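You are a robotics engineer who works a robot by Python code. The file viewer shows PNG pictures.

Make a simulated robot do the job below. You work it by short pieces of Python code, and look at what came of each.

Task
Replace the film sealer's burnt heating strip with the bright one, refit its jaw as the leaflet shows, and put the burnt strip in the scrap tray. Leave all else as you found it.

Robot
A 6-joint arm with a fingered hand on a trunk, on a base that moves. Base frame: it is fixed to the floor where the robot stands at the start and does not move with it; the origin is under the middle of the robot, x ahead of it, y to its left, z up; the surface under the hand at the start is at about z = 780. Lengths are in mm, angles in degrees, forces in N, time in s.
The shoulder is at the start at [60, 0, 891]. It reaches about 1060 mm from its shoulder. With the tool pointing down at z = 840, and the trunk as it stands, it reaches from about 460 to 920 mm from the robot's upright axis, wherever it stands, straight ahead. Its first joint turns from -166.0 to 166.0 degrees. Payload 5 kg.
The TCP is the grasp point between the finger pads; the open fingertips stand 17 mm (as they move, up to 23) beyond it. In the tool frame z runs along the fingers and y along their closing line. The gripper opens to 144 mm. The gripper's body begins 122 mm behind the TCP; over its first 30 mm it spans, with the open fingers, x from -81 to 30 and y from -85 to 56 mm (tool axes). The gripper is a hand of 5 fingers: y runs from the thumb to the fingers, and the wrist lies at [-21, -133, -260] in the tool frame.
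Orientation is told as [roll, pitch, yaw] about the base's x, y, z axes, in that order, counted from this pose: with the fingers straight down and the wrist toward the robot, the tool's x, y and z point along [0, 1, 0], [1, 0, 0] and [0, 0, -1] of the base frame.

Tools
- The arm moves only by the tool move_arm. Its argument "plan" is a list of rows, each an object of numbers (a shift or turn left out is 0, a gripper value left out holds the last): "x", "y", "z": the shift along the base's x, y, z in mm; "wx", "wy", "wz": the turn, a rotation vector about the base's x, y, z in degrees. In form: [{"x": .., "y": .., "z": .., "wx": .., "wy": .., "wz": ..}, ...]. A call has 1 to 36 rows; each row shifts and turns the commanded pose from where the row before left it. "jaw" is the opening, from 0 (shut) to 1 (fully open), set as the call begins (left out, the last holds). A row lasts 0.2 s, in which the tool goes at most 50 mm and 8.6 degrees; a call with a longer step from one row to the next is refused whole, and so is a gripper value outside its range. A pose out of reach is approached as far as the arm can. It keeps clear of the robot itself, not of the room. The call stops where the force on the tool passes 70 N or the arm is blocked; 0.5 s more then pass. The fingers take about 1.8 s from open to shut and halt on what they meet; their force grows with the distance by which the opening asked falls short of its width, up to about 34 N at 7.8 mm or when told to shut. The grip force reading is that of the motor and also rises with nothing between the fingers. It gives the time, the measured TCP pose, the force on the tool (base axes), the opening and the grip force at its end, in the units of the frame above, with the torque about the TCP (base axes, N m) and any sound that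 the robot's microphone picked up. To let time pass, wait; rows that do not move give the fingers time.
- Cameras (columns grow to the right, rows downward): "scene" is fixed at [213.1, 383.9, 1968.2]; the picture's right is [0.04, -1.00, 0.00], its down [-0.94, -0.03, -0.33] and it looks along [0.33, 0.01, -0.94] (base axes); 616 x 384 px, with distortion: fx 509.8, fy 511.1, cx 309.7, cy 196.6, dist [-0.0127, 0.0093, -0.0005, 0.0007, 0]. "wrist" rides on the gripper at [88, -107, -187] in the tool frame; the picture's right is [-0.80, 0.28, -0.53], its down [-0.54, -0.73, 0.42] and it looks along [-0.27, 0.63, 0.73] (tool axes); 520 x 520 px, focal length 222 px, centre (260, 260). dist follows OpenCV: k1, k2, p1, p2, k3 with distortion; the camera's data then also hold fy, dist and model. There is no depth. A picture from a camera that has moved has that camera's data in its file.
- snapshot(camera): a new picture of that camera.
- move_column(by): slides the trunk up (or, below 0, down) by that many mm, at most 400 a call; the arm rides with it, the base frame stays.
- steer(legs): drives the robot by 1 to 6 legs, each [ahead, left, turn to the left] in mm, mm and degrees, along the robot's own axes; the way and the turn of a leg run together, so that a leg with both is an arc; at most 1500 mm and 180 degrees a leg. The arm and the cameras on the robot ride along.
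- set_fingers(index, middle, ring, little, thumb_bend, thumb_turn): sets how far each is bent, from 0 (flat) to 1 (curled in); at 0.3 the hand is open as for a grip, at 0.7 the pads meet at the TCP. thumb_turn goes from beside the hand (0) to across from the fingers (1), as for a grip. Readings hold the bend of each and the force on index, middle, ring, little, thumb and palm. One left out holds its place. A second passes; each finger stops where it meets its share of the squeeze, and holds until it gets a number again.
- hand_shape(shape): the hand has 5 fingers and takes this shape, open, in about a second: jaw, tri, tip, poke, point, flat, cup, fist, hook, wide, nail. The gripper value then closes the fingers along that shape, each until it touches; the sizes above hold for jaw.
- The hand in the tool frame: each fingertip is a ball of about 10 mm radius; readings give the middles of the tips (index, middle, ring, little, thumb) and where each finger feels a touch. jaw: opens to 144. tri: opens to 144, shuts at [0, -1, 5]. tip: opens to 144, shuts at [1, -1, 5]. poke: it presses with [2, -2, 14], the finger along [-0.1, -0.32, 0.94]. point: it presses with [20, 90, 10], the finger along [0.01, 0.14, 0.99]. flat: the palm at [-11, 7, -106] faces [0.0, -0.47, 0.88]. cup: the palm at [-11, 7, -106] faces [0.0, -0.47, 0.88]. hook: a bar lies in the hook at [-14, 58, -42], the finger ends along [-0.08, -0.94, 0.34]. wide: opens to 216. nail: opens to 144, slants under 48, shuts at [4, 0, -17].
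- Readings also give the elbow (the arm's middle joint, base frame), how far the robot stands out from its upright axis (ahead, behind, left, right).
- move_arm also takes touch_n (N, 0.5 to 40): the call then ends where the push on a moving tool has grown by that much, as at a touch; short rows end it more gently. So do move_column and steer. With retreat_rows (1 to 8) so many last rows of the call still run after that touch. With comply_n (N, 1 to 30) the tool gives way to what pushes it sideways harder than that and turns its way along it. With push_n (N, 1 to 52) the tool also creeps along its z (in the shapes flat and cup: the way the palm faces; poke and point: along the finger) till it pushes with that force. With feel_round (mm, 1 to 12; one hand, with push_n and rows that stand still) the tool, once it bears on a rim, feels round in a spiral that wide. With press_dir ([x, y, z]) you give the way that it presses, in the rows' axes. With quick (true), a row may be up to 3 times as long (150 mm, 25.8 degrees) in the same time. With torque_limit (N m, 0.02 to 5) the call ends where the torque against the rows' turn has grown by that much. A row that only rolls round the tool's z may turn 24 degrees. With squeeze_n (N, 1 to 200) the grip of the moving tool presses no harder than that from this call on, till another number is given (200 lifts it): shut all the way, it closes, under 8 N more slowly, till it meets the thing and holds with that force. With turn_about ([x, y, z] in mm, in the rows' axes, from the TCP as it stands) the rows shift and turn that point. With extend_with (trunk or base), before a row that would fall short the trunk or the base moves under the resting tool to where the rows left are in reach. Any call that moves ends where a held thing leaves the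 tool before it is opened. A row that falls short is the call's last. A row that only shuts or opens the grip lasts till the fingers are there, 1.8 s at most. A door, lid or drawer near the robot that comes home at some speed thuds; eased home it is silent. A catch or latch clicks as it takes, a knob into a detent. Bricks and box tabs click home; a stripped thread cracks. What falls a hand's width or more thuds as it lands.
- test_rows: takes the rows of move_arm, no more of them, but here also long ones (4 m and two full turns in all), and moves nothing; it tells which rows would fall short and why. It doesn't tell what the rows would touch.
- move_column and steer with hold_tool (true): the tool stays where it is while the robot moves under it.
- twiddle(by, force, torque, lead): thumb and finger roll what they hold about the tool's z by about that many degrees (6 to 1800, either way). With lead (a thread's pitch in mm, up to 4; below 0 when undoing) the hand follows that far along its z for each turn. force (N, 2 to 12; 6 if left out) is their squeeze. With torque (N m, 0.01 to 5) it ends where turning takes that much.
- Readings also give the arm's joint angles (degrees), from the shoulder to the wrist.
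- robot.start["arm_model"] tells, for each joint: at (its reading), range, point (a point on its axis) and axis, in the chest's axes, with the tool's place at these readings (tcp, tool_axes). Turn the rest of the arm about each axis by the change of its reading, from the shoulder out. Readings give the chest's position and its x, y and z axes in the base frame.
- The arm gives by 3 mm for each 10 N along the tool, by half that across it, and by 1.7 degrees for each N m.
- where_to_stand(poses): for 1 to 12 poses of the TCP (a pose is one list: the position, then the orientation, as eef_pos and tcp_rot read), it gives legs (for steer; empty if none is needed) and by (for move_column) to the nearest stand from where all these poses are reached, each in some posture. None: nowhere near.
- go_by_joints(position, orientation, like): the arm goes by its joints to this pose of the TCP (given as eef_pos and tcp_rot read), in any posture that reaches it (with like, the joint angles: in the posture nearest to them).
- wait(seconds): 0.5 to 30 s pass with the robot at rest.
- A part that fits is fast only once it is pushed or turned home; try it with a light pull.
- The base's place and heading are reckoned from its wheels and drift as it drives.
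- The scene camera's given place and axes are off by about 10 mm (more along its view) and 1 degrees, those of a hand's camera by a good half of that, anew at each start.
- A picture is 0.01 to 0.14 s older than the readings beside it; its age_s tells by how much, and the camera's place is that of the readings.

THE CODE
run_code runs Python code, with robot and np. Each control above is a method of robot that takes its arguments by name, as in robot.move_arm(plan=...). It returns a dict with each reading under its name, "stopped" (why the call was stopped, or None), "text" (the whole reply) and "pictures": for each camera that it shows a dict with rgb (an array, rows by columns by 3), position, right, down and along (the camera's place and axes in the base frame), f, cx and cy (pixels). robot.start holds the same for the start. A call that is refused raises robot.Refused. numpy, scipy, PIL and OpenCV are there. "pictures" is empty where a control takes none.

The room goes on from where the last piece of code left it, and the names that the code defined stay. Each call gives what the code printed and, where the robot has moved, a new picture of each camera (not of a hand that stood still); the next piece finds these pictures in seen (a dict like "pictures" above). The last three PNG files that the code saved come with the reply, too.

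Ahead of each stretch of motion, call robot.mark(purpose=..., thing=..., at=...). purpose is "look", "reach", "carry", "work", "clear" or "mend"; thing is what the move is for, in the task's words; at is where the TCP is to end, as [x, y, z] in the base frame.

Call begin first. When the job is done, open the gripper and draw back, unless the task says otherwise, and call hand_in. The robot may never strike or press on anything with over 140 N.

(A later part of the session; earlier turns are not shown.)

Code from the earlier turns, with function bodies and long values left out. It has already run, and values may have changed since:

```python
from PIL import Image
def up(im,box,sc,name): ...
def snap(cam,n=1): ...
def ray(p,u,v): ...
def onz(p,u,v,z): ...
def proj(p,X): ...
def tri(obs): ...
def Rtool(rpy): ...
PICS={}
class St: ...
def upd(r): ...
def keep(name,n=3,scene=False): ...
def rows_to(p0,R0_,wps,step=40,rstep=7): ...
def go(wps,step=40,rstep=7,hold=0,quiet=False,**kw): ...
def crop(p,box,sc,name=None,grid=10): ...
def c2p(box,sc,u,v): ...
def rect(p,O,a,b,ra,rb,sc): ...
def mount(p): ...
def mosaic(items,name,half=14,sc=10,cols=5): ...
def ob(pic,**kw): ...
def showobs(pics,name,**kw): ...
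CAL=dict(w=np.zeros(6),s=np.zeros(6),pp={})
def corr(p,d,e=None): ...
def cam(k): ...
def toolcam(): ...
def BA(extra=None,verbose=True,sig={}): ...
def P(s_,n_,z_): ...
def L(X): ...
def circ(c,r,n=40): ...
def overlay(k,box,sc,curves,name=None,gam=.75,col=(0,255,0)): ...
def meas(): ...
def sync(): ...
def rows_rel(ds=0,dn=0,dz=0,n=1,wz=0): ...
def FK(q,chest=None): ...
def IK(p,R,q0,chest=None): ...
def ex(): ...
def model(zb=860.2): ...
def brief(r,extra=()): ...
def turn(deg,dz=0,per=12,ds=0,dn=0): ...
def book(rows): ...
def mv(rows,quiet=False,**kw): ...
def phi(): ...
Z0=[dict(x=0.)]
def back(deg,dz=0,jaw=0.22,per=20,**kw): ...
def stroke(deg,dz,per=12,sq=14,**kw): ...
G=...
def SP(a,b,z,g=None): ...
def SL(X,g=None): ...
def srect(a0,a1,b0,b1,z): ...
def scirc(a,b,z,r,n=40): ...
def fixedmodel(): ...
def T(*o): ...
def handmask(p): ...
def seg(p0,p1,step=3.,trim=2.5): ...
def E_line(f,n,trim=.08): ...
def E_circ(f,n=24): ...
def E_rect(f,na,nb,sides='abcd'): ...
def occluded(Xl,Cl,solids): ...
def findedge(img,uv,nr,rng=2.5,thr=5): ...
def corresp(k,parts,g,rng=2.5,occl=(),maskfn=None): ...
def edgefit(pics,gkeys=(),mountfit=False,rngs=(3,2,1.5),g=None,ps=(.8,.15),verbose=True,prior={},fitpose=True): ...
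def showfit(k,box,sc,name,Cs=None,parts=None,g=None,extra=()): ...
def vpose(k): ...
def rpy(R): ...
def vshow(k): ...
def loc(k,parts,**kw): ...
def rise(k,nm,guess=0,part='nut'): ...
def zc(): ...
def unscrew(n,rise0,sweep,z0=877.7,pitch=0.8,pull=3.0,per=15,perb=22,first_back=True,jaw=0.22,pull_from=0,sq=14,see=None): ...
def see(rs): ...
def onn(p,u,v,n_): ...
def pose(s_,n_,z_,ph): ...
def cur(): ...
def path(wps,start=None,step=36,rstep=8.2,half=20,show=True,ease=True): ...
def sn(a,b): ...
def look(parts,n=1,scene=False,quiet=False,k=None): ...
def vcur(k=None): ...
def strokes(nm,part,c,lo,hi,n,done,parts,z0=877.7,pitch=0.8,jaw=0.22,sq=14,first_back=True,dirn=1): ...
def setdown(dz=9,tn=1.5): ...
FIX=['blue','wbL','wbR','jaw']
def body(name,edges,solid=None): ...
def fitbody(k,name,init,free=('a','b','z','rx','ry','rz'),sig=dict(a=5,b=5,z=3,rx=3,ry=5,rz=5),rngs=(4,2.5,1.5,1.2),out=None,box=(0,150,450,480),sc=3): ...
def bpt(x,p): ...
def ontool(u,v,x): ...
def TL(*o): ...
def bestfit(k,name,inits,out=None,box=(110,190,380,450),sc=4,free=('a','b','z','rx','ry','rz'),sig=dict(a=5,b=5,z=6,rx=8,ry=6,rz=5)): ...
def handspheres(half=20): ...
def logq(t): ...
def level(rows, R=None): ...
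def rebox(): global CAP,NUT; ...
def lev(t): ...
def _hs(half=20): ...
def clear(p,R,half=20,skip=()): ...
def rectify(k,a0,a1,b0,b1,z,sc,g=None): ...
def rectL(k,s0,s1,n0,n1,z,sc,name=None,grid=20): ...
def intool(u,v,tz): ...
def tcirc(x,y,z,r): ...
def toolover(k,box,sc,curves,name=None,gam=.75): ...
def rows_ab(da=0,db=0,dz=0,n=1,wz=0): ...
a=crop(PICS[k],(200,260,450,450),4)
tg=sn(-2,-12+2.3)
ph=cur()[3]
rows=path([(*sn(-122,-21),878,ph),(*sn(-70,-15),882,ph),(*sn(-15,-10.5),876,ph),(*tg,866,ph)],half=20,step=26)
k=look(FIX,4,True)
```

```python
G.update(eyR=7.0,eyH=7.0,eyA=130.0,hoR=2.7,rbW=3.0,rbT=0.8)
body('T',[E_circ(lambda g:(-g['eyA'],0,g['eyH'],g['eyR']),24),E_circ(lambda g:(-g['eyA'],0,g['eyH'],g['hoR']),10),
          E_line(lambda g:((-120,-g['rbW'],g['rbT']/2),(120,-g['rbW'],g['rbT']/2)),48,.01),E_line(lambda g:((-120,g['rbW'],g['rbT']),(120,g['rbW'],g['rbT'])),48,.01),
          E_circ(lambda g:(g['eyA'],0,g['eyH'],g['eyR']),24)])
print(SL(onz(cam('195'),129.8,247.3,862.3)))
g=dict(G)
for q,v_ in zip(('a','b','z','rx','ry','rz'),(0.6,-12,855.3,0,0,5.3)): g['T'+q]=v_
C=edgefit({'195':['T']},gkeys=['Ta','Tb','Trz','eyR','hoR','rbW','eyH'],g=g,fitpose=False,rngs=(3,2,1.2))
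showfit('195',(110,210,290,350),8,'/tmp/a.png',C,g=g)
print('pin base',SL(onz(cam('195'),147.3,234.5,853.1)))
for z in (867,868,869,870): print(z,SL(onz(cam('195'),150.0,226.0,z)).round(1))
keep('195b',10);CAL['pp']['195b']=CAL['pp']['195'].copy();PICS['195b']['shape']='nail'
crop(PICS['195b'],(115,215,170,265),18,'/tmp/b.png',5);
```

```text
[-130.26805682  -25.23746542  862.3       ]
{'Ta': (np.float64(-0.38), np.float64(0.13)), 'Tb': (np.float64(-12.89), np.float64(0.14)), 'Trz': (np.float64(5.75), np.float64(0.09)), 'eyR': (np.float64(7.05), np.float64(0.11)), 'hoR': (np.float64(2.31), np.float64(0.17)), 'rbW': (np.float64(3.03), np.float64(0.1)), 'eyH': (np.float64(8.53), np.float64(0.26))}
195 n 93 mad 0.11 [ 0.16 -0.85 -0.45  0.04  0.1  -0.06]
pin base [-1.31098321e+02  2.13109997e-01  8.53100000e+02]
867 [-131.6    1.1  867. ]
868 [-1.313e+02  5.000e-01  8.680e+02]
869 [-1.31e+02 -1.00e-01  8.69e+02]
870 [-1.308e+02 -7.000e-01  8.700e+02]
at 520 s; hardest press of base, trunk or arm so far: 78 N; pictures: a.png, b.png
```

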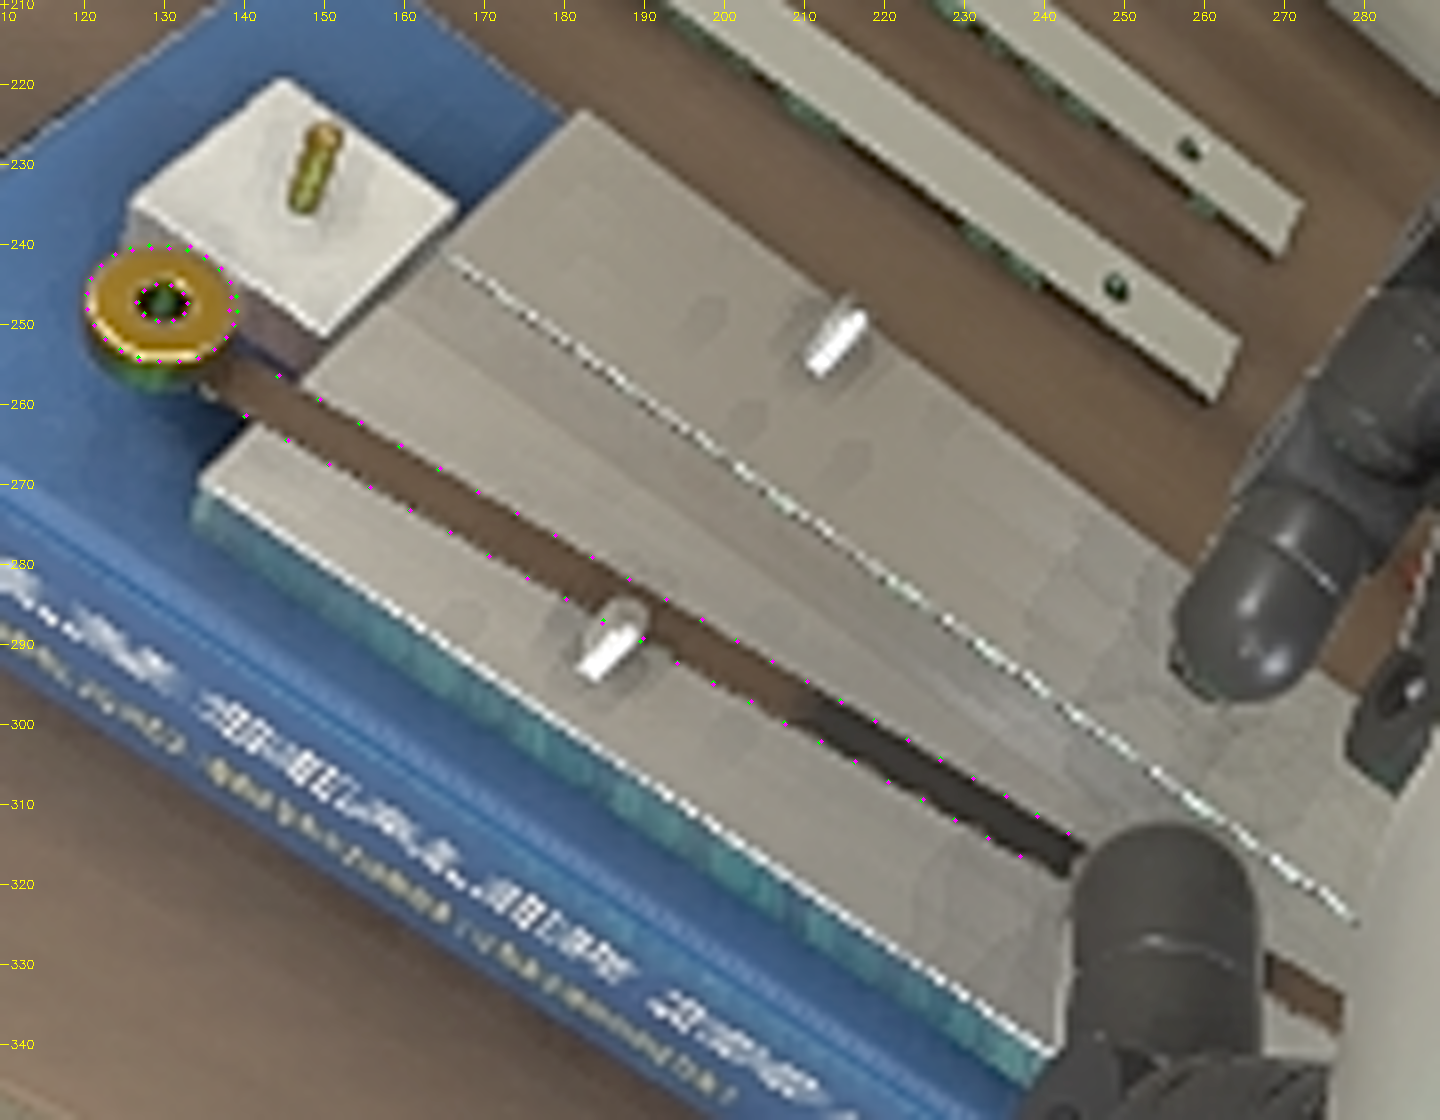

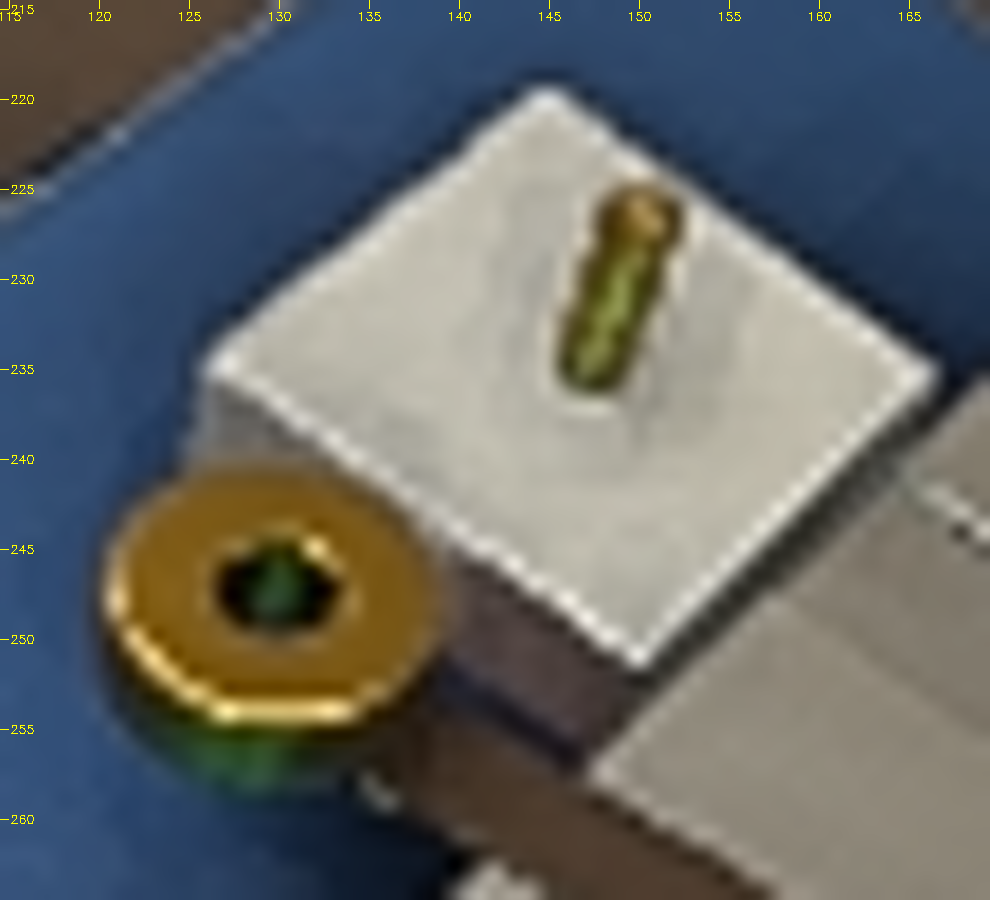

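```python
G.update(eyH=8.0,hoR=2.3)
v=SL(vpose('195')[0]);d=np.array([-2.4,-11.0,856])-v
r=mv(rows_ab(d[0],d[1],-3,1,0.5)+rows_ab(0,0,d[2]+3,2)+Z0,jaw=0.055)
k=look(FIX,3)
g=dict(G)
for q,v_ in zip(('a','b','z','rx','ry','rz'),(0.,-13,855.3,0,0,5.75)): g['T'+q]=v_
C=edgefit({k:['T']},gkeys=['Ta','Tb','Trz'],g=g,fitpose=False,rngs=(3,2,1.2))
def Tintool(k,x):
    p,R=vpose(k);f=lambda q:(SP(*bpt(np.array(x),q))-p)@R
    return np.array([f([-130,0,0]),f([0,0,0]),f([130,0,0])])
print(Tintool(k,[g['T'+q] for q in('a','b','z','rx','ry','rz')]).round(1))
Image.fromarray(crop(PICS[k],(220,270,300,350),10)).save('/tmp/a.png')
```

```text
t 521.7 L [-86.3 566.4 856.8] rot [0.0, 0.1, 21.4] F [ 0.4  0.6 -0.3] M [ 0.02  0.02 -0.01] open 10.2 ff 0.0 0.1 tips [4.9, 14.1, -15.9] [3.4, -15.7, -19.5]
196 vision [ -2.44 -12.15 856.36] [0.13 0.14 5.73] read [ -1.2 -12.1 856.8] [0.  0.1 5.6]
{'Ta': (np.float64(-0.34), np.float64(0.15)), 'Tb': (np.float64(-12.84), np.float64(0.15)), 'Trz': (np.float64(5.75), np.float64(0.09))}
196 n 94 mad 0.14 [-0.12 -0.24 -0.35  0.01  0.08 -0.01]
[[ 128.    -0.9    1.4]
 [  -2.    -0.9    1.1]
 [-132.    -0.9    0.8]]
at 522 s; hardest press of base, trunk or arm so far: 78 N; pictures: scene, wrist, a.png
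```

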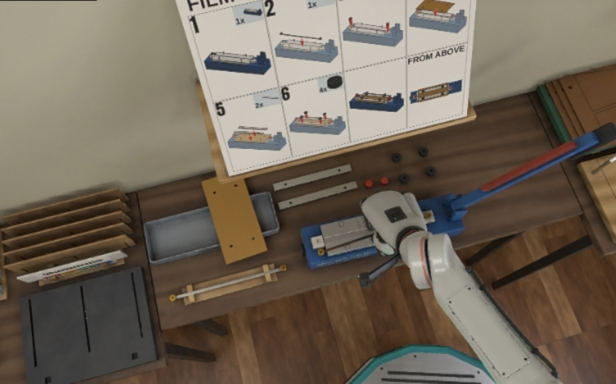

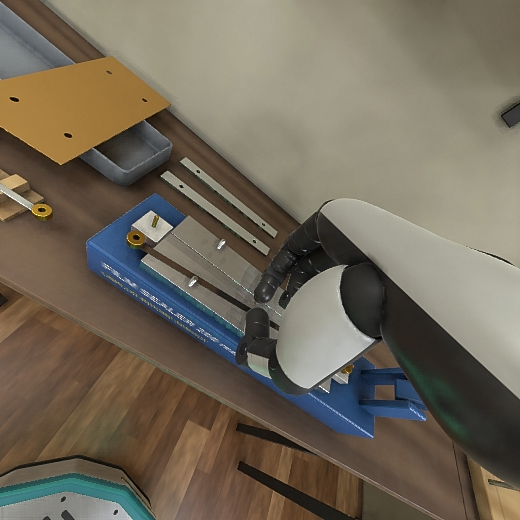

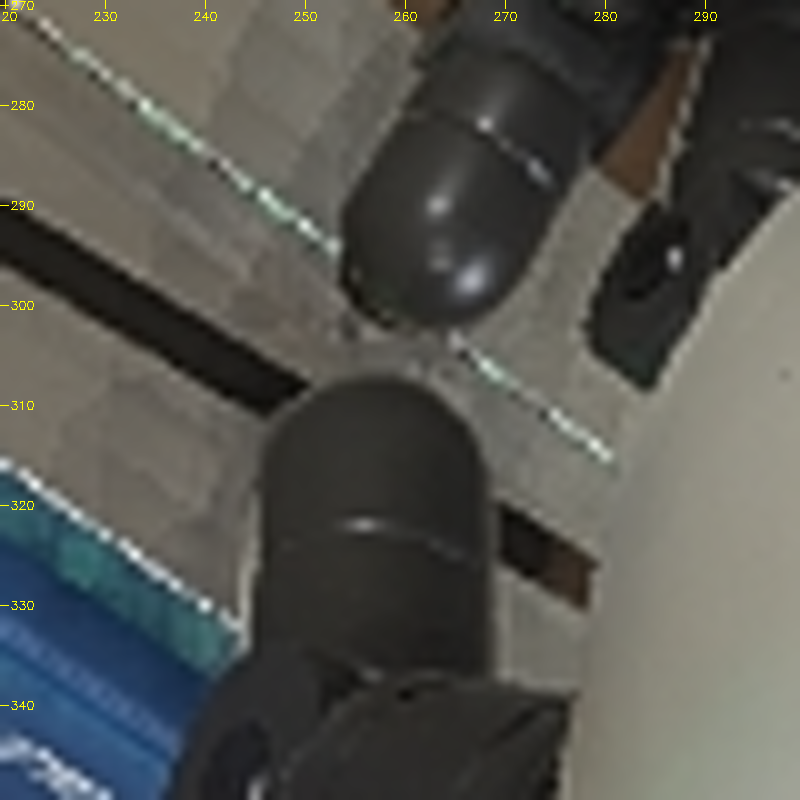

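```python
r=mv(rows_ab(0,0,-4,1)+rows_ab(0,0,-5,3),touch_n=1.5)
k=look(FIX,2)
robot.mark(purpose='work',thing='burnt heating strip',at=P(*sn(-2,-11),875).round(1).tolist())
r=mv(Z0+rows_ab(0,1.0,0,2)+Z0*4,jaw=0,squeeze_n=7,push_n=2.5)
k=look(FIX,3)
g=dict(G)
for q,v_ in zip(('a','b','z','rx','ry','rz'),(0.,-13,855.3,0,0,5.75)): g['T'+q]=v_
C=edgefit({k:['T']},gkeys=['Ta','Tb','Trz'],g=g,fitpose=False,rngs=(3,2,1.2))
print(Tintool(k,[g['T'+q] for q in('a','b','z','rx','ry','rz')]).round(1))
Image.fromarray(crop(PICS[k],(220,270,300,350),10)).save('/tmp/a.png')
```

```text
t 523.3 L [-85.1 566.9 847.1] rot [0.0, 0.1, 21.4] F [ 0.5 -0.8 -0.6] M [-0.01 -0.02 -0.02] open 8.0 ff 0.1 0.1 tips [4.9, 14.1, -15.9] [3.5, -15.4, -18.3]
   STOP stopped in row 4: the force on the tool changed by as much as was asked; the commanded pose now lies on the row's line, as far along as the tool got
197 vision [-4.0000e-01 -1.1380e+01  8.4705e+02] [0.07 0.28 5.69] read [ -0.  -11.5 847.1] [0.  0.1 5.6]
t 525.4 L [-85.5 567.4 846.2] rot [0.1, 0.0, 21.4] F [0.4 5.2 2.2] M [ 0.02  0.04 -0.09] open 0.0 ff 10.2 0.0 tips [5.5, 10.6, -15.4] [4.4, -6.8, -18.6]
   + touch [[8.3, 7.7, -7.7], None, None, None, None]
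198 vision [-6.8000e-01 -9.5300e+00  8.4726e+02] [ 0.14 -0.    5.65] read [-5.000e-01 -1.110e+01  8.462e+02] [0.1 0.  5.6]
{'Ta': (np.float64(0.62), np.float64(0.17)), 'Tb': (np.float64(-13.06), np.float64(0.15)), 'Trz': (np.float64(6.24), np.float64(0.08))}
198 n 77 mad 0.36 [ 0.96  0.07  0.06  0.03  0.1  -0.03]
[[ 129.1   -5.    -7.7]
 [  -0.9   -3.6   -8. ]
 [-130.9   -2.3   -8.4]]
at 525 s; hardest press of base, trunk or arm so far: 78 N; pictures: scene, wrist, a.png
```

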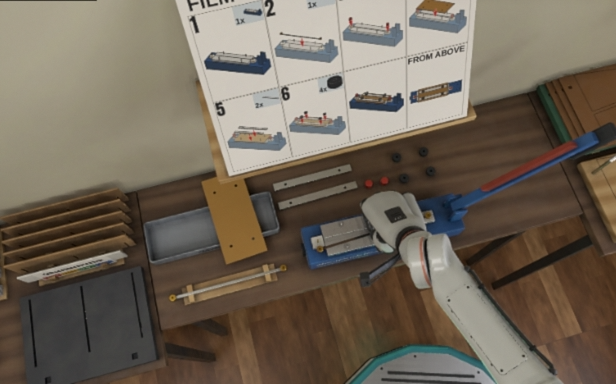

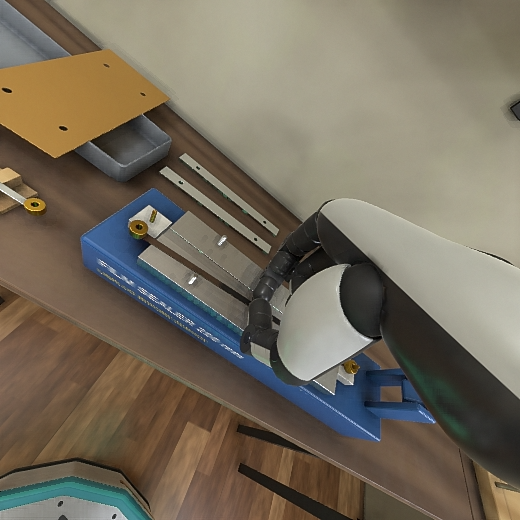

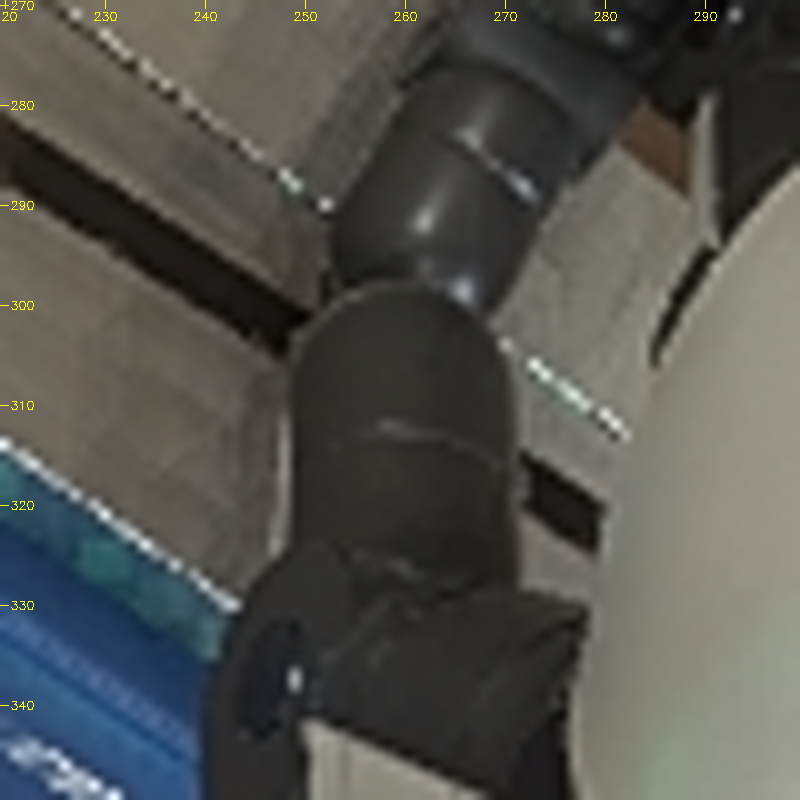

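```python
def tooldirs(ph):
    a=np.radians(ph);return np.array([-np.cos(a),-np.sin(a)]),np.array([-np.sin(a),np.cos(a)])
PH0=G['rot']-0.25
ph=PH0+38;tx,ty=tooldirs(ph)
ey=sn(-129.4,-26.0);tg=ey-2.5*tx+2.2*ty
robot.mark(purpose='mend',thing='burnt heating strip',at=P(*tg,851.5).round(1).tolist())
r=mv(rows_ab(0,0.5,2,1)+rows_ab(0,0,8,1),jaw=0.135)
rows=path([(*sn(-12,-11),874,8),(*sn(-70,-17),881,21),(*sn(-120,-22),877,ph-2),(*tg,868,ph)],half=20,step=26)
r=mv(rows+Z0)
k=look(FIX,3)
def fitT(k,init,free=('a','b','rz'),rngs=(3,2,1.2),verbose=True):
    g=dict(G)
    for q,v_ in zip(('a','b','z','rx','ry','rz'),init): g['T'+q]=v_
    ks=k if isinstance(k,list) else [k]
    C=edgefit({q:['T'] for q in ks},gkeys=['T'+q for q in free],g=g,fitpose=False,rngs=rngs,verbose=verbose)
    fitT.C=C;fitT.g=g
    return np.array([g['T'+q] for q in('a','b','z','rx','ry','rz')])
x=fitT(k,(0,-13,855.3,0,0,5.9))
print(Tintool(k,x).round(1))
showfit(k,(200,250,330,450),6,'/tmp/a.png',fitT.C,g=fitT.g)
```

```text
t 526.3 L [-85.8 566.4 855.3] rot [0.0, 0.1, 21.4] F [ 0.7  0.4 -0.5] M [-0.03  0.04 -0.04] open 18.5 ff 0.0 0.0 tips [4.0, 21.3, -16.3] [2.4, -21.0, -18.5]
7 rows; clearance {'base': 21, 'jaw': 6, 'studs': -7, 'pinL': 4}
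t 528.4 L [-214.5  561.   868. ] rot [-0.2, -0.1, 53.8] F [ 0.6 -0.1 -0.4] M [ 0.01 -0.    0.  ] open 20.4 ff 0.1 0.0 tips [3.7, 20.0, -16.1] [2.4, -21.0, -18.5]
199 vision [-128.89  -19.3   867.47] [-0.14 -0.06 38.08] read [-129.3  -21.4  868. ] [-0.2 -0.1 38. ]
{'Ta': (np.float64(0.98), np.float64(0.36)), 'Tb': (np.float64(-10.6), np.float64(0.15)), 'Trz': (np.float64(5.83), np.float64(0.13))}
199 n 64 mad 0.42 [ 0.55 -0.58 -0.51  0.03  0.09  0.01]
[[   2.4   -3.9   12.2]
 [-107.6  -73.3   12.4]
 [-217.5 -142.6   12.6]]
at 528 s; hardest press of base, trunk or arm so far: 78 N; pictures: scene, wrist, a.png
```

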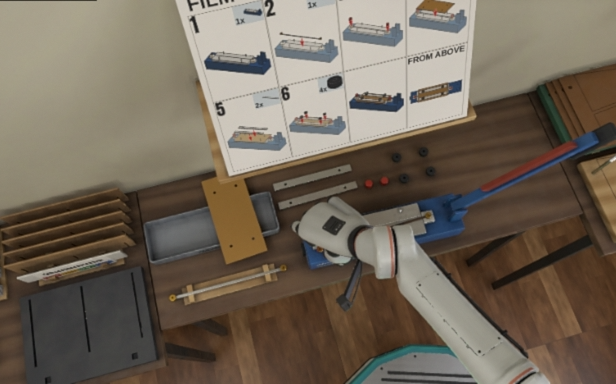

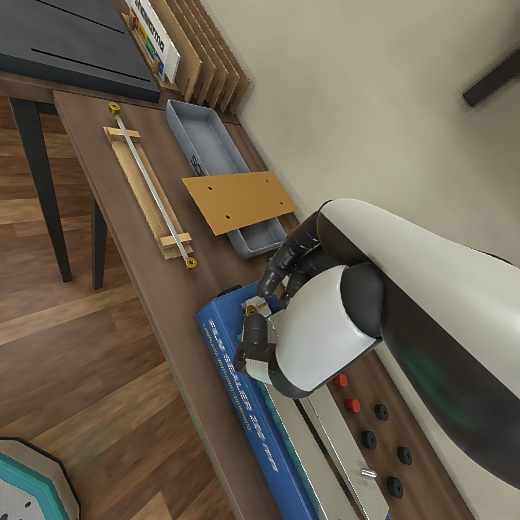

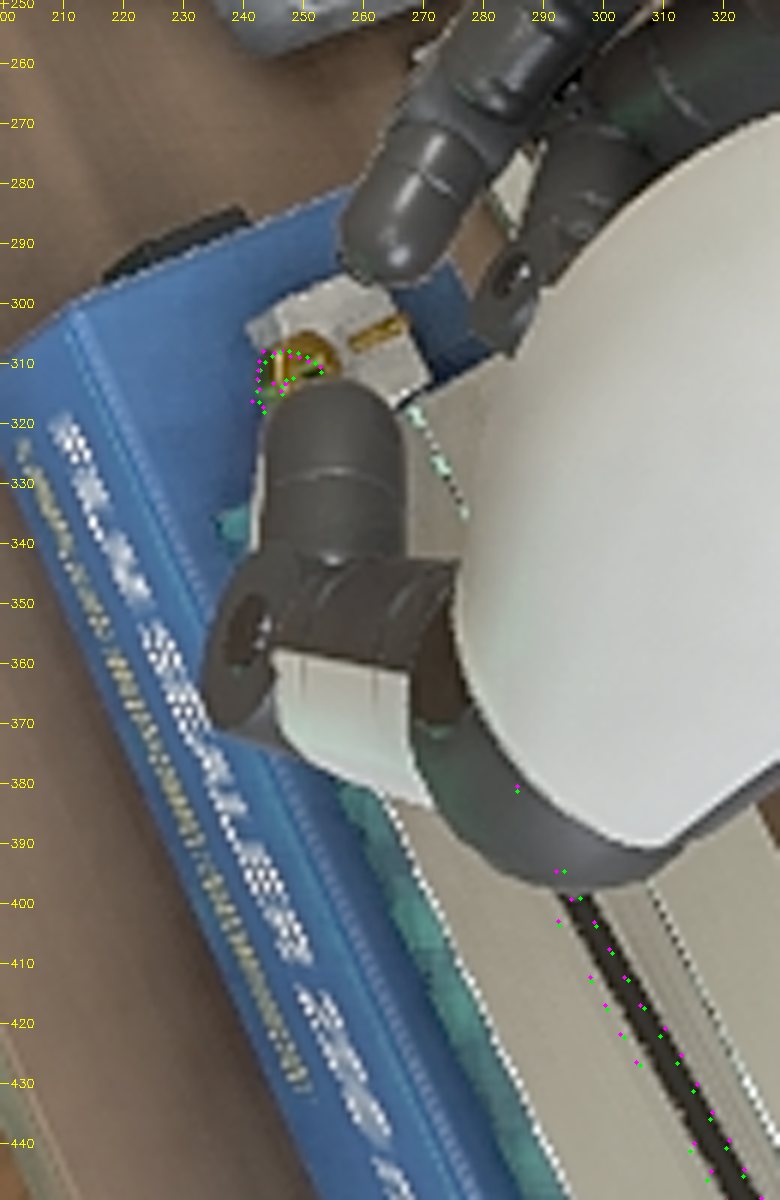

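```python
k='199'
g=dict(G)
for kk in ('198','199'): CAL['pp'][kk]=np.zeros(6)
C=edgefit({'198':FIX,'199':FIX},gkeys=['cs','cn','rot'],g=g,rngs=(3,2,1.5));print({q:G[q] for q in('cs','cn','rot')})
for kk in ('198','199'): edgefit({kk:FIX},rngs=(3,2,1.5))
print(SL(onz(cam(k),251,311,863.3)))
x=fitT(k,(0.3,-9.7,855.3,0,0,4.3))
print(Tintool(k,x).round(1))
showfit(k,(200,250,390,520),5,'/tmp/a.png',fitT.C,g=fitT.g)
keep('199b',8)
toolover('199b',(235,280,285,335),14,[],'/tmp/b.png');
```

```text
{'cs': (np.float64(-85.16), np.float64(0.57)), 'cn': (np.float64(577.78), np.float64(0.59)), 'rot': (np.float64(-1.73), np.float64(0.12))}
198 n 153 mad 0.14 [ 0.2   0.31  0.02  0.03  0.1  -0.02]
199 n 90 mad 0.09 [-0.14 -0.33 -0.61  0.03  0.08  0.  ]
{'cs': np.float64(-84.69015282639438), 'cn': np.float64(578.4540769488277), 'rot': np.float64(-1.7343203350159722)}
198 n 154 mad 0.15 [ 0.96  0.07  0.06  0.03  0.1  -0.02]
199 n 90 mad 0.09 [ 0.55 -0.58 -0.51  0.03  0.09  0.01]
[-130.53825242  -18.89024885  863.3       ]
{'Ta': (np.float64(-0.23), np.float64(0.3)), 'Tb': (np.float64(-9.28), np.float64(0.11)), 'Trz': (np.float64(4.22), np.float64(0.1))}
199 n 68 mad 0.12 [ 0.55 -0.58 -0.51  0.03  0.09  0.01]
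[[   0.5    1.    12.2]
 [-107.4  -71.5   12.4]
 [-215.4 -143.9   12.5]]
at 528 s; hardest press of base, trunk or arm so far: 78 N; pictures: a.png, b.png
```

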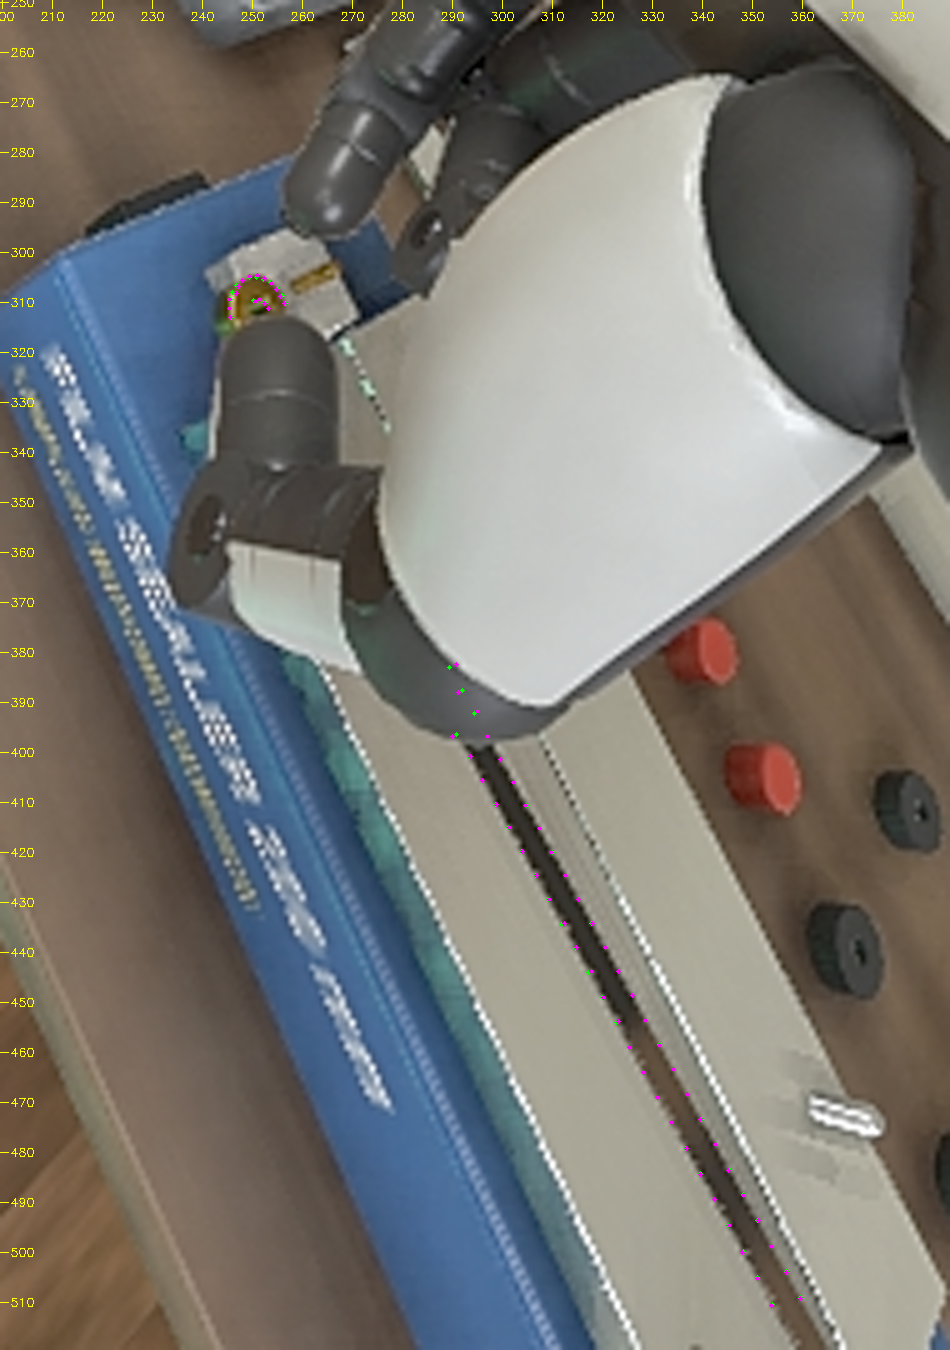

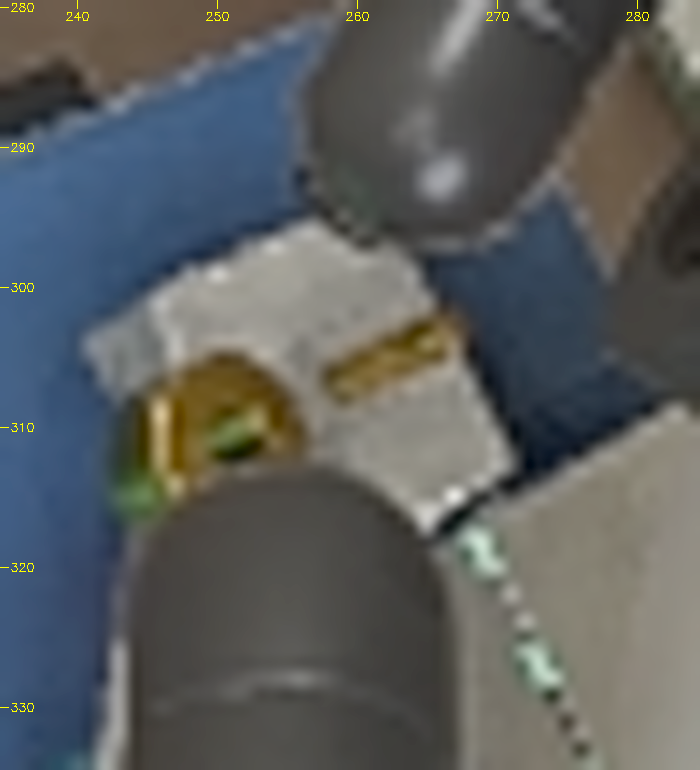

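```python
ey=L(SP(*bpt(x,[-130,0,0])))[:2]
v=vcur('199');ph=v[3]+12;tx,ty=tooldirs(ph);tg=ey-2.8*tx+1.8*ty
d=np.r_[tg,851.7]-v[:3];print(d)
r=mv(rows_rel(d[0],d[1],-3,2,12)+rows_rel(0,0,d[2]+3,4),touch_n=1.8)
k=look(FIX,3)
x=fitT(k,x);print(Tintool(k,x).round(1))
p,R=vpose(k);print('pin',((SP(-130.6,0,868)-p)@R).round(1))
toolover(k,(235,280,285,335),14,[],'/tmp/b.png');
```

```text
[ -0.45062968   3.7721726  -15.76862833]
t 530.1 L [-215.1  564.5  850.6] rot [0.3, 0.2, 65.8] F [-0.9 -0.2  0.7] M [-0.02  0.01 -0.04] open 20.4 ff 0.0 0.0 tips [3.7, 20.0, -16.1] [2.4, -21.0, -18.5]
200 vision [-130.35  -15.38  850.35] [1.900e-01 4.000e-02 5.006e+01] read [-129.9  -17.9  850.6] [ 0.3  0.2 50. ]
{'Ta': (np.float64(-0.55), np.float64(0.29)), 'Tb': (np.float64(-9.14), np.float64(0.12)), 'Trz': (np.float64(4.33), np.float64(0.11))}
200 n 59 mad 0.15 [-0.06  0.02 -0.95  0.05  0.12  0.01]
[[   2.6   -2.4   -4.9]
 [ -88.1  -95.5   -5.2]
 [-178.8 -188.6   -5.4]]
pin [-11.6  10.1 -17.7]
at 530 s; hardest press of base, trunk or arm so far: 78 N; pictures: scene, wrist, b.png
```

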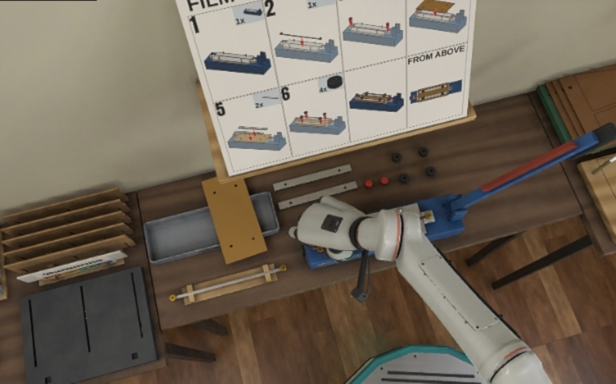

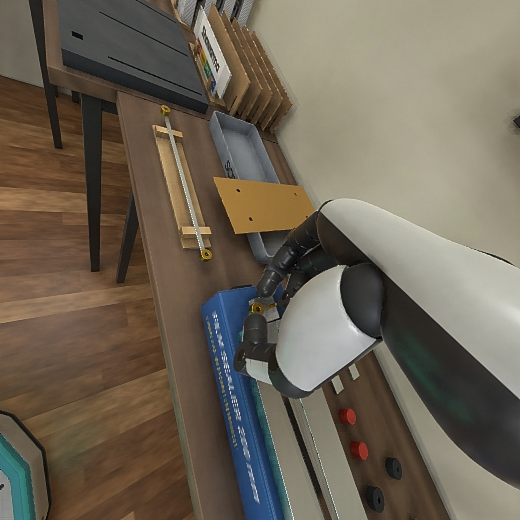

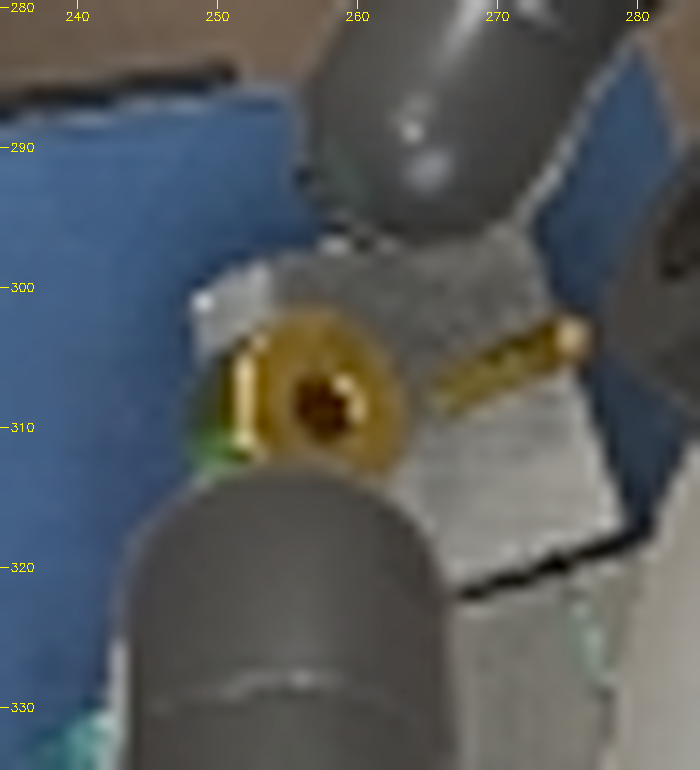

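```python
r=mv(rows_rel(0,0,2,1)+Z0*6,jaw=0,squeeze_n=7.9)
k=look(FIX,2);x=fitT(k,x);print(Tintool(k,x).round(1));zg=vcur()[2]
r=mv(rows_ab(0.2,-1,8,2)+rows_ab(0.7,-2,12,3)+rows_ab(1.5,-13,0,3,3.4),touch_n=4)
k=look(FIX,4,True)
x1=fitT(k,(1.5,-17.5,864.3,3,4.8,7.7),free=('a','b','z','ry','rz'));print(Tintool(k,x1).round(1))
showfit(k,(200,250,390,520),5,'/tmp/a.png',fitT.C,g=fitT.g)
```

```text
t 532.0 L [-214.7  564.1  854.3] rot [0.2, 0.2, 65.8] F [ 0.2 -0.  -0. ] M [ 0.01 -0.    0.03] open 5.7 ff 6.9 7.1 tips [4.6, 12.6, -16.2] [2.7, -15.8, -18.1]
   + touch [[2.0, 4.6, -6.6], None, None, None, [1.8, -8.6, -7.1]]
201 vision [-130.26  -16.31  853.61] [ 0.3   0.11 50.11] read [-129.5  -18.3  854.3] [ 0.2  0.2 50. ]
{'Ta': (np.float64(0.18), np.float64(0.61)), 'Tb': (np.float64(-9.45), np.float64(0.12)), 'Trz': (np.float64(4.03), np.float64(0.22))}
201 n 43 mad 0.12 [ 0.79  0.58 -0.96  0.1   0.17 -0.  ]
[[   1.3   -2.    -1.7]
 [ -88.9  -95.7   -2. ]
 [-179.1 -189.3   -2.3]]
t 534.1 L [-213.   548.4  874. ] rot [-0.1, 0.0, 69.2] F [ 0.1 -0.9 -0.4] M [-0.    0.05 -0.01] open 5.4 ff 6.8 7.1 tips [4.6, 12.6, -16.2] [2.7, -15.6, -17.0]
   + touch [[2.4, 5.0, -6.4], None, None, None, [2.1, -8.7, -7.2]]
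202 vision [-127.92  -32.57  872.55] [7.000e-02 4.000e-02 5.345e+01] read [-127.4  -33.9  874. ] [-0.1  0.  53.4]
{'Ta': (np.float64(0.31), np.float64(0.75)), 'Tb': (np.float64(-16.87), np.float64(1.6)), 'Tz': (np.float64(863.08), np.float64(2.36)), 'Try': (np.float64(4.46), np.float64(2.42)), 'Trz': (np.float64(7.37), np.float64(1.68))}
202 n 47 mad 0.35 [-0.34  0.3  -0.4  -0.    0.07  0.07]
[[   0.9   -0.3   -0.6]
 [ -89.   -93.7    9.4]
 [-178.9 -187.    19.5]]
at 534 s; hardest press of base, trunk or arm so far: 78 N; pictures: scene, wrist, a.png
```

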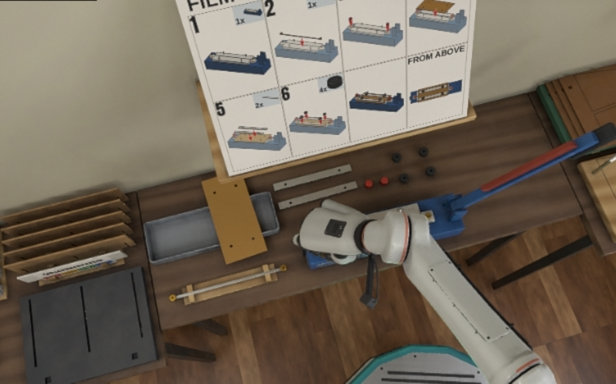

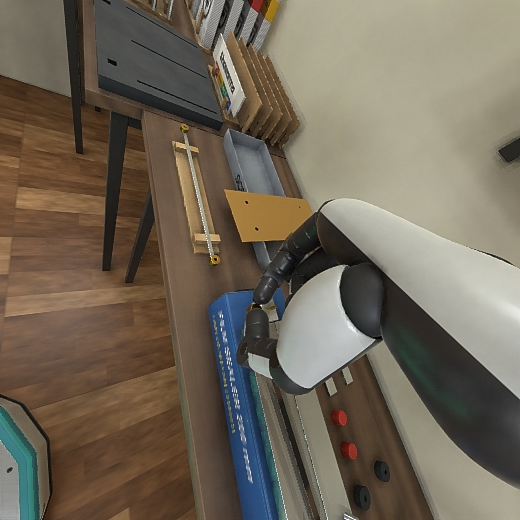

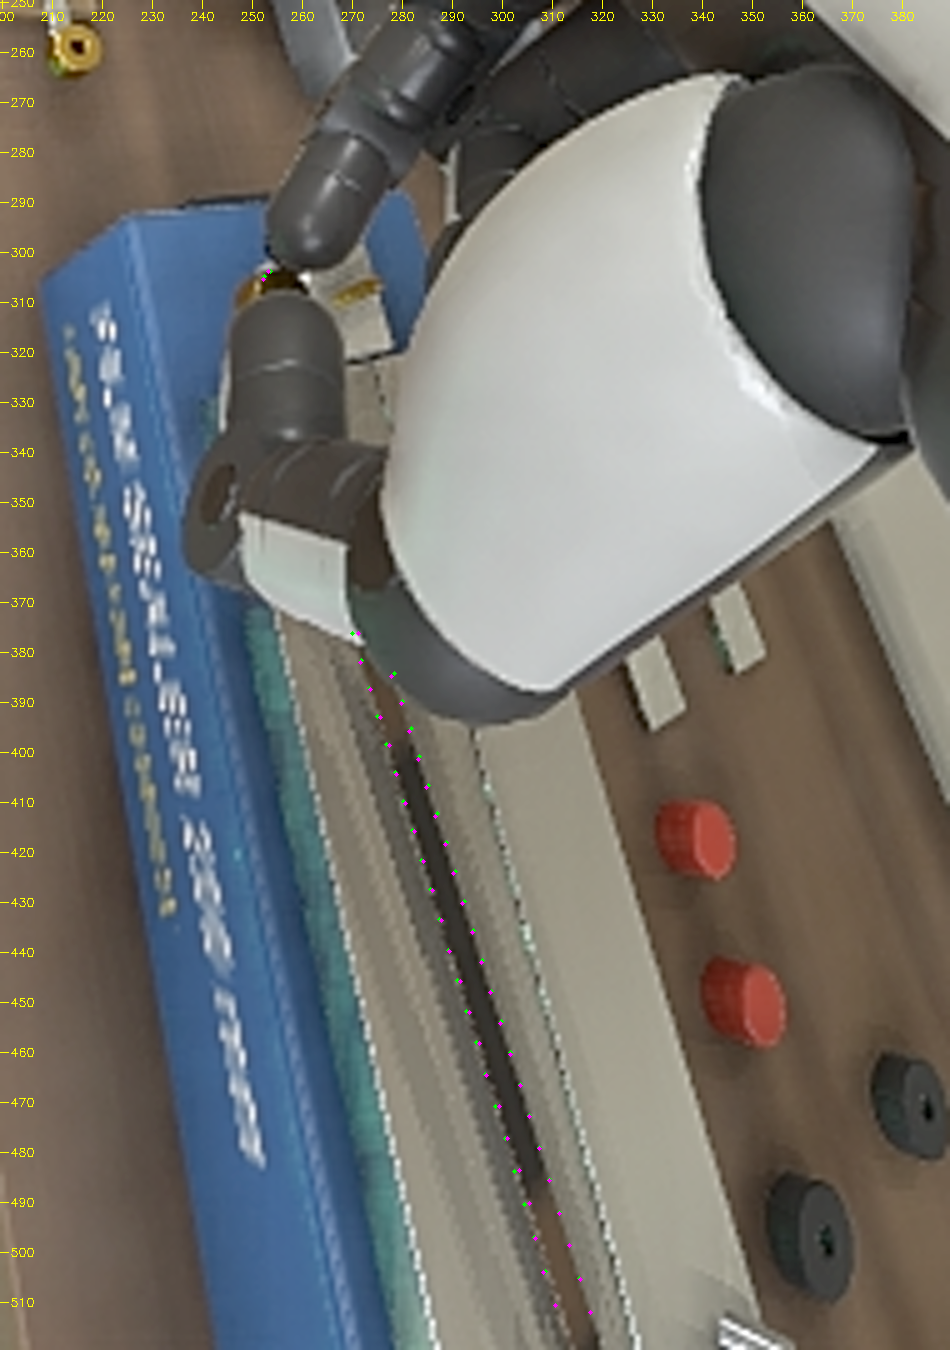

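```python
r=mv(rows_ab(-0.2,0,-3.6,2)+Z0,touch_n=2)
k=look(FIX,2)
r=mv(Z0*2,jaw=0.135)
k=look(FIX,3)
x1=fitT(k,(1.2,-17.5,862.3,0,4.0,7.7),free=('a','b','z','ry','rz'));print(Tintool(k,x1).round(1))
showfit(k,(200,250,390,520),5,'/tmp/a.png',fitT.C,g=fitT.g)
```

```text
t 534.9 L [-212.9  549.   871.2] rot [-0.1, 0.1, 69.2] F [-1.3 -0.5  1. ] M [-0.03 -0.01  0.02] open 5.4 ff 7.2 7.0 tips [4.6, 12.6, -16.2] [2.7, -15.6, -17.0]
   + touch [[1.1, 5.4, -7.1], None, None, None, [2.6, -8.5, -8.1]]
203 vision [-127.53  -32.51  870.29] [ 1.100e-01 -3.000e-02  5.352e+01] read [-127.2  -33.3  871.2] [-0.1  0.1 53.4]
t 536.5 L [-212.9  548.   869.9] rot [-0.1, 0.1, 69.2] F [-0.2  0.2  0.2] M [ 0.    0.   -0.03] open 18.9 ff 0.0 0.1 tips [4.2, 21.0, -15.1] [3.3, -21.3, -17.9]
204 vision [-127.72  -32.91  869.33] [ 0.06  0.08 53.48] read [-127.2  -34.3  869.9] [-0.1  0.1 53.4]
{'Ta': (np.float64(0.49), np.float64(0.53)), 'Tb': (np.float64(-15.42), np.float64(1.56)), 'Tz': (np.float64(861.18), np.float64(2.29)), 'Try': (np.float64(3.78), np.float64(2.0)), 'Trz': (np.float64(7.77), np.float64(1.5))}
204 n 63 mad 0.25 [ 1.2   0.18 -0.85  0.07  0.16  0.04]
[[   0.2    0.2   -0.4]
 [ -90.4  -92.6    8.2]
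 [-181.  -185.5   16.8]]
at 537 s; hardest press of base, trunk or arm so far: 78 N; pictures: scene, wrist, a.png
```

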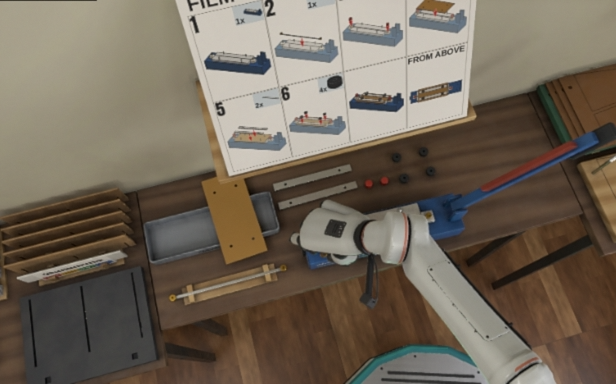

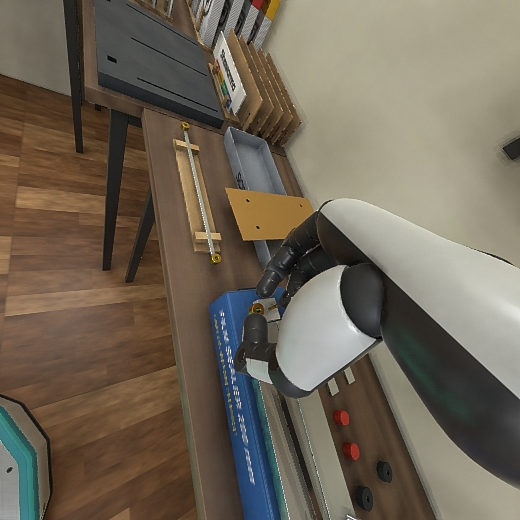

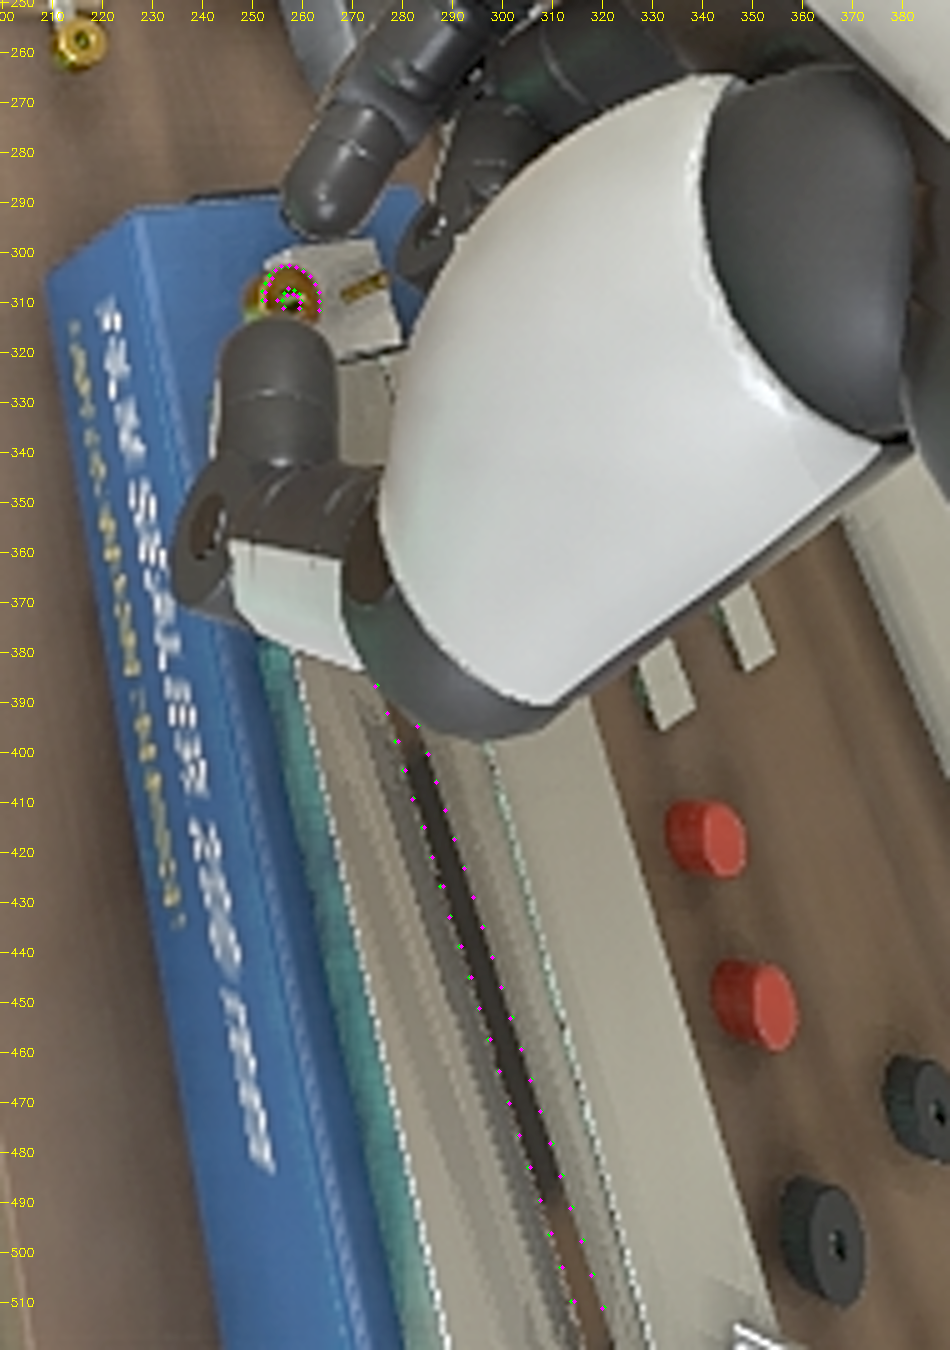

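```python
tg=sn(-1.5,-15)
robot.mark(purpose='reach',thing='burnt heating strip',at=P(*tg,853).round(1).tolist())
c=cur()
rows=path([(c[0],c[1],880,c[3]),(*sn(-112,-31),890,c[3]-7),(*sn(-55,-22),886,PH0+24),(*tg,871,PH0+7.7)],half=20,step=26)
r=mv(rows+Z0)
k=look(FIX,4)
x1=fitT(k,(1.2,-17.0,862.0,0,4.0,7.6),free=('a','b','z','ry','rz'));print(Tintool(k,x1).round(1))
showfit(k,(100,210,380,420),5,'/tmp/a.png',fitT.C,g=fitT.g)
```

```text
8 rows; clearance {'base': 35, 'jaw': 20, 'studs': 9, 'pinL': 14}
t 538.8 L [-86.  564.8 871.4] rot [0.1, -0.3, 23.4] F [-0.2 -0.3  0.8] M [-0.02 -0.03 -0.01] open 18.9 ff 0.0 0.0 tips [4.2, 19.3, -14.8] [2.7, -21.2, -16.7]
205 vision [ -1.87 -13.07 872.02] [ 0.12 -0.19  7.62] read [ -0.9 -13.7 871.4] [ 0.1 -0.3  7.6]
{'Ta': (np.float64(0.78), np.float64(0.53)), 'Tb': (np.float64(-17.46), np.float64(0.55)), 'Tz': (np.float64(864.26), np.float64(1.14)), 'Try': (np.float64(3.79), np.float64(0.64)), 'Trz': (np.float64(7.89), np.float64(0.36))}
205 n 92 mad 0.16 [-1.08 -0.18  0.07 -0.02  0.09  0.02]
[[ 127.7   -5.3   -0.6]
 [  -2.1   -4.7    7.7]
 [-131.8   -4.2   16.1]]
at 539 s; hardest press of base, trunk or arm so far: 78 N; pictures: scene, wrist, a.png
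```

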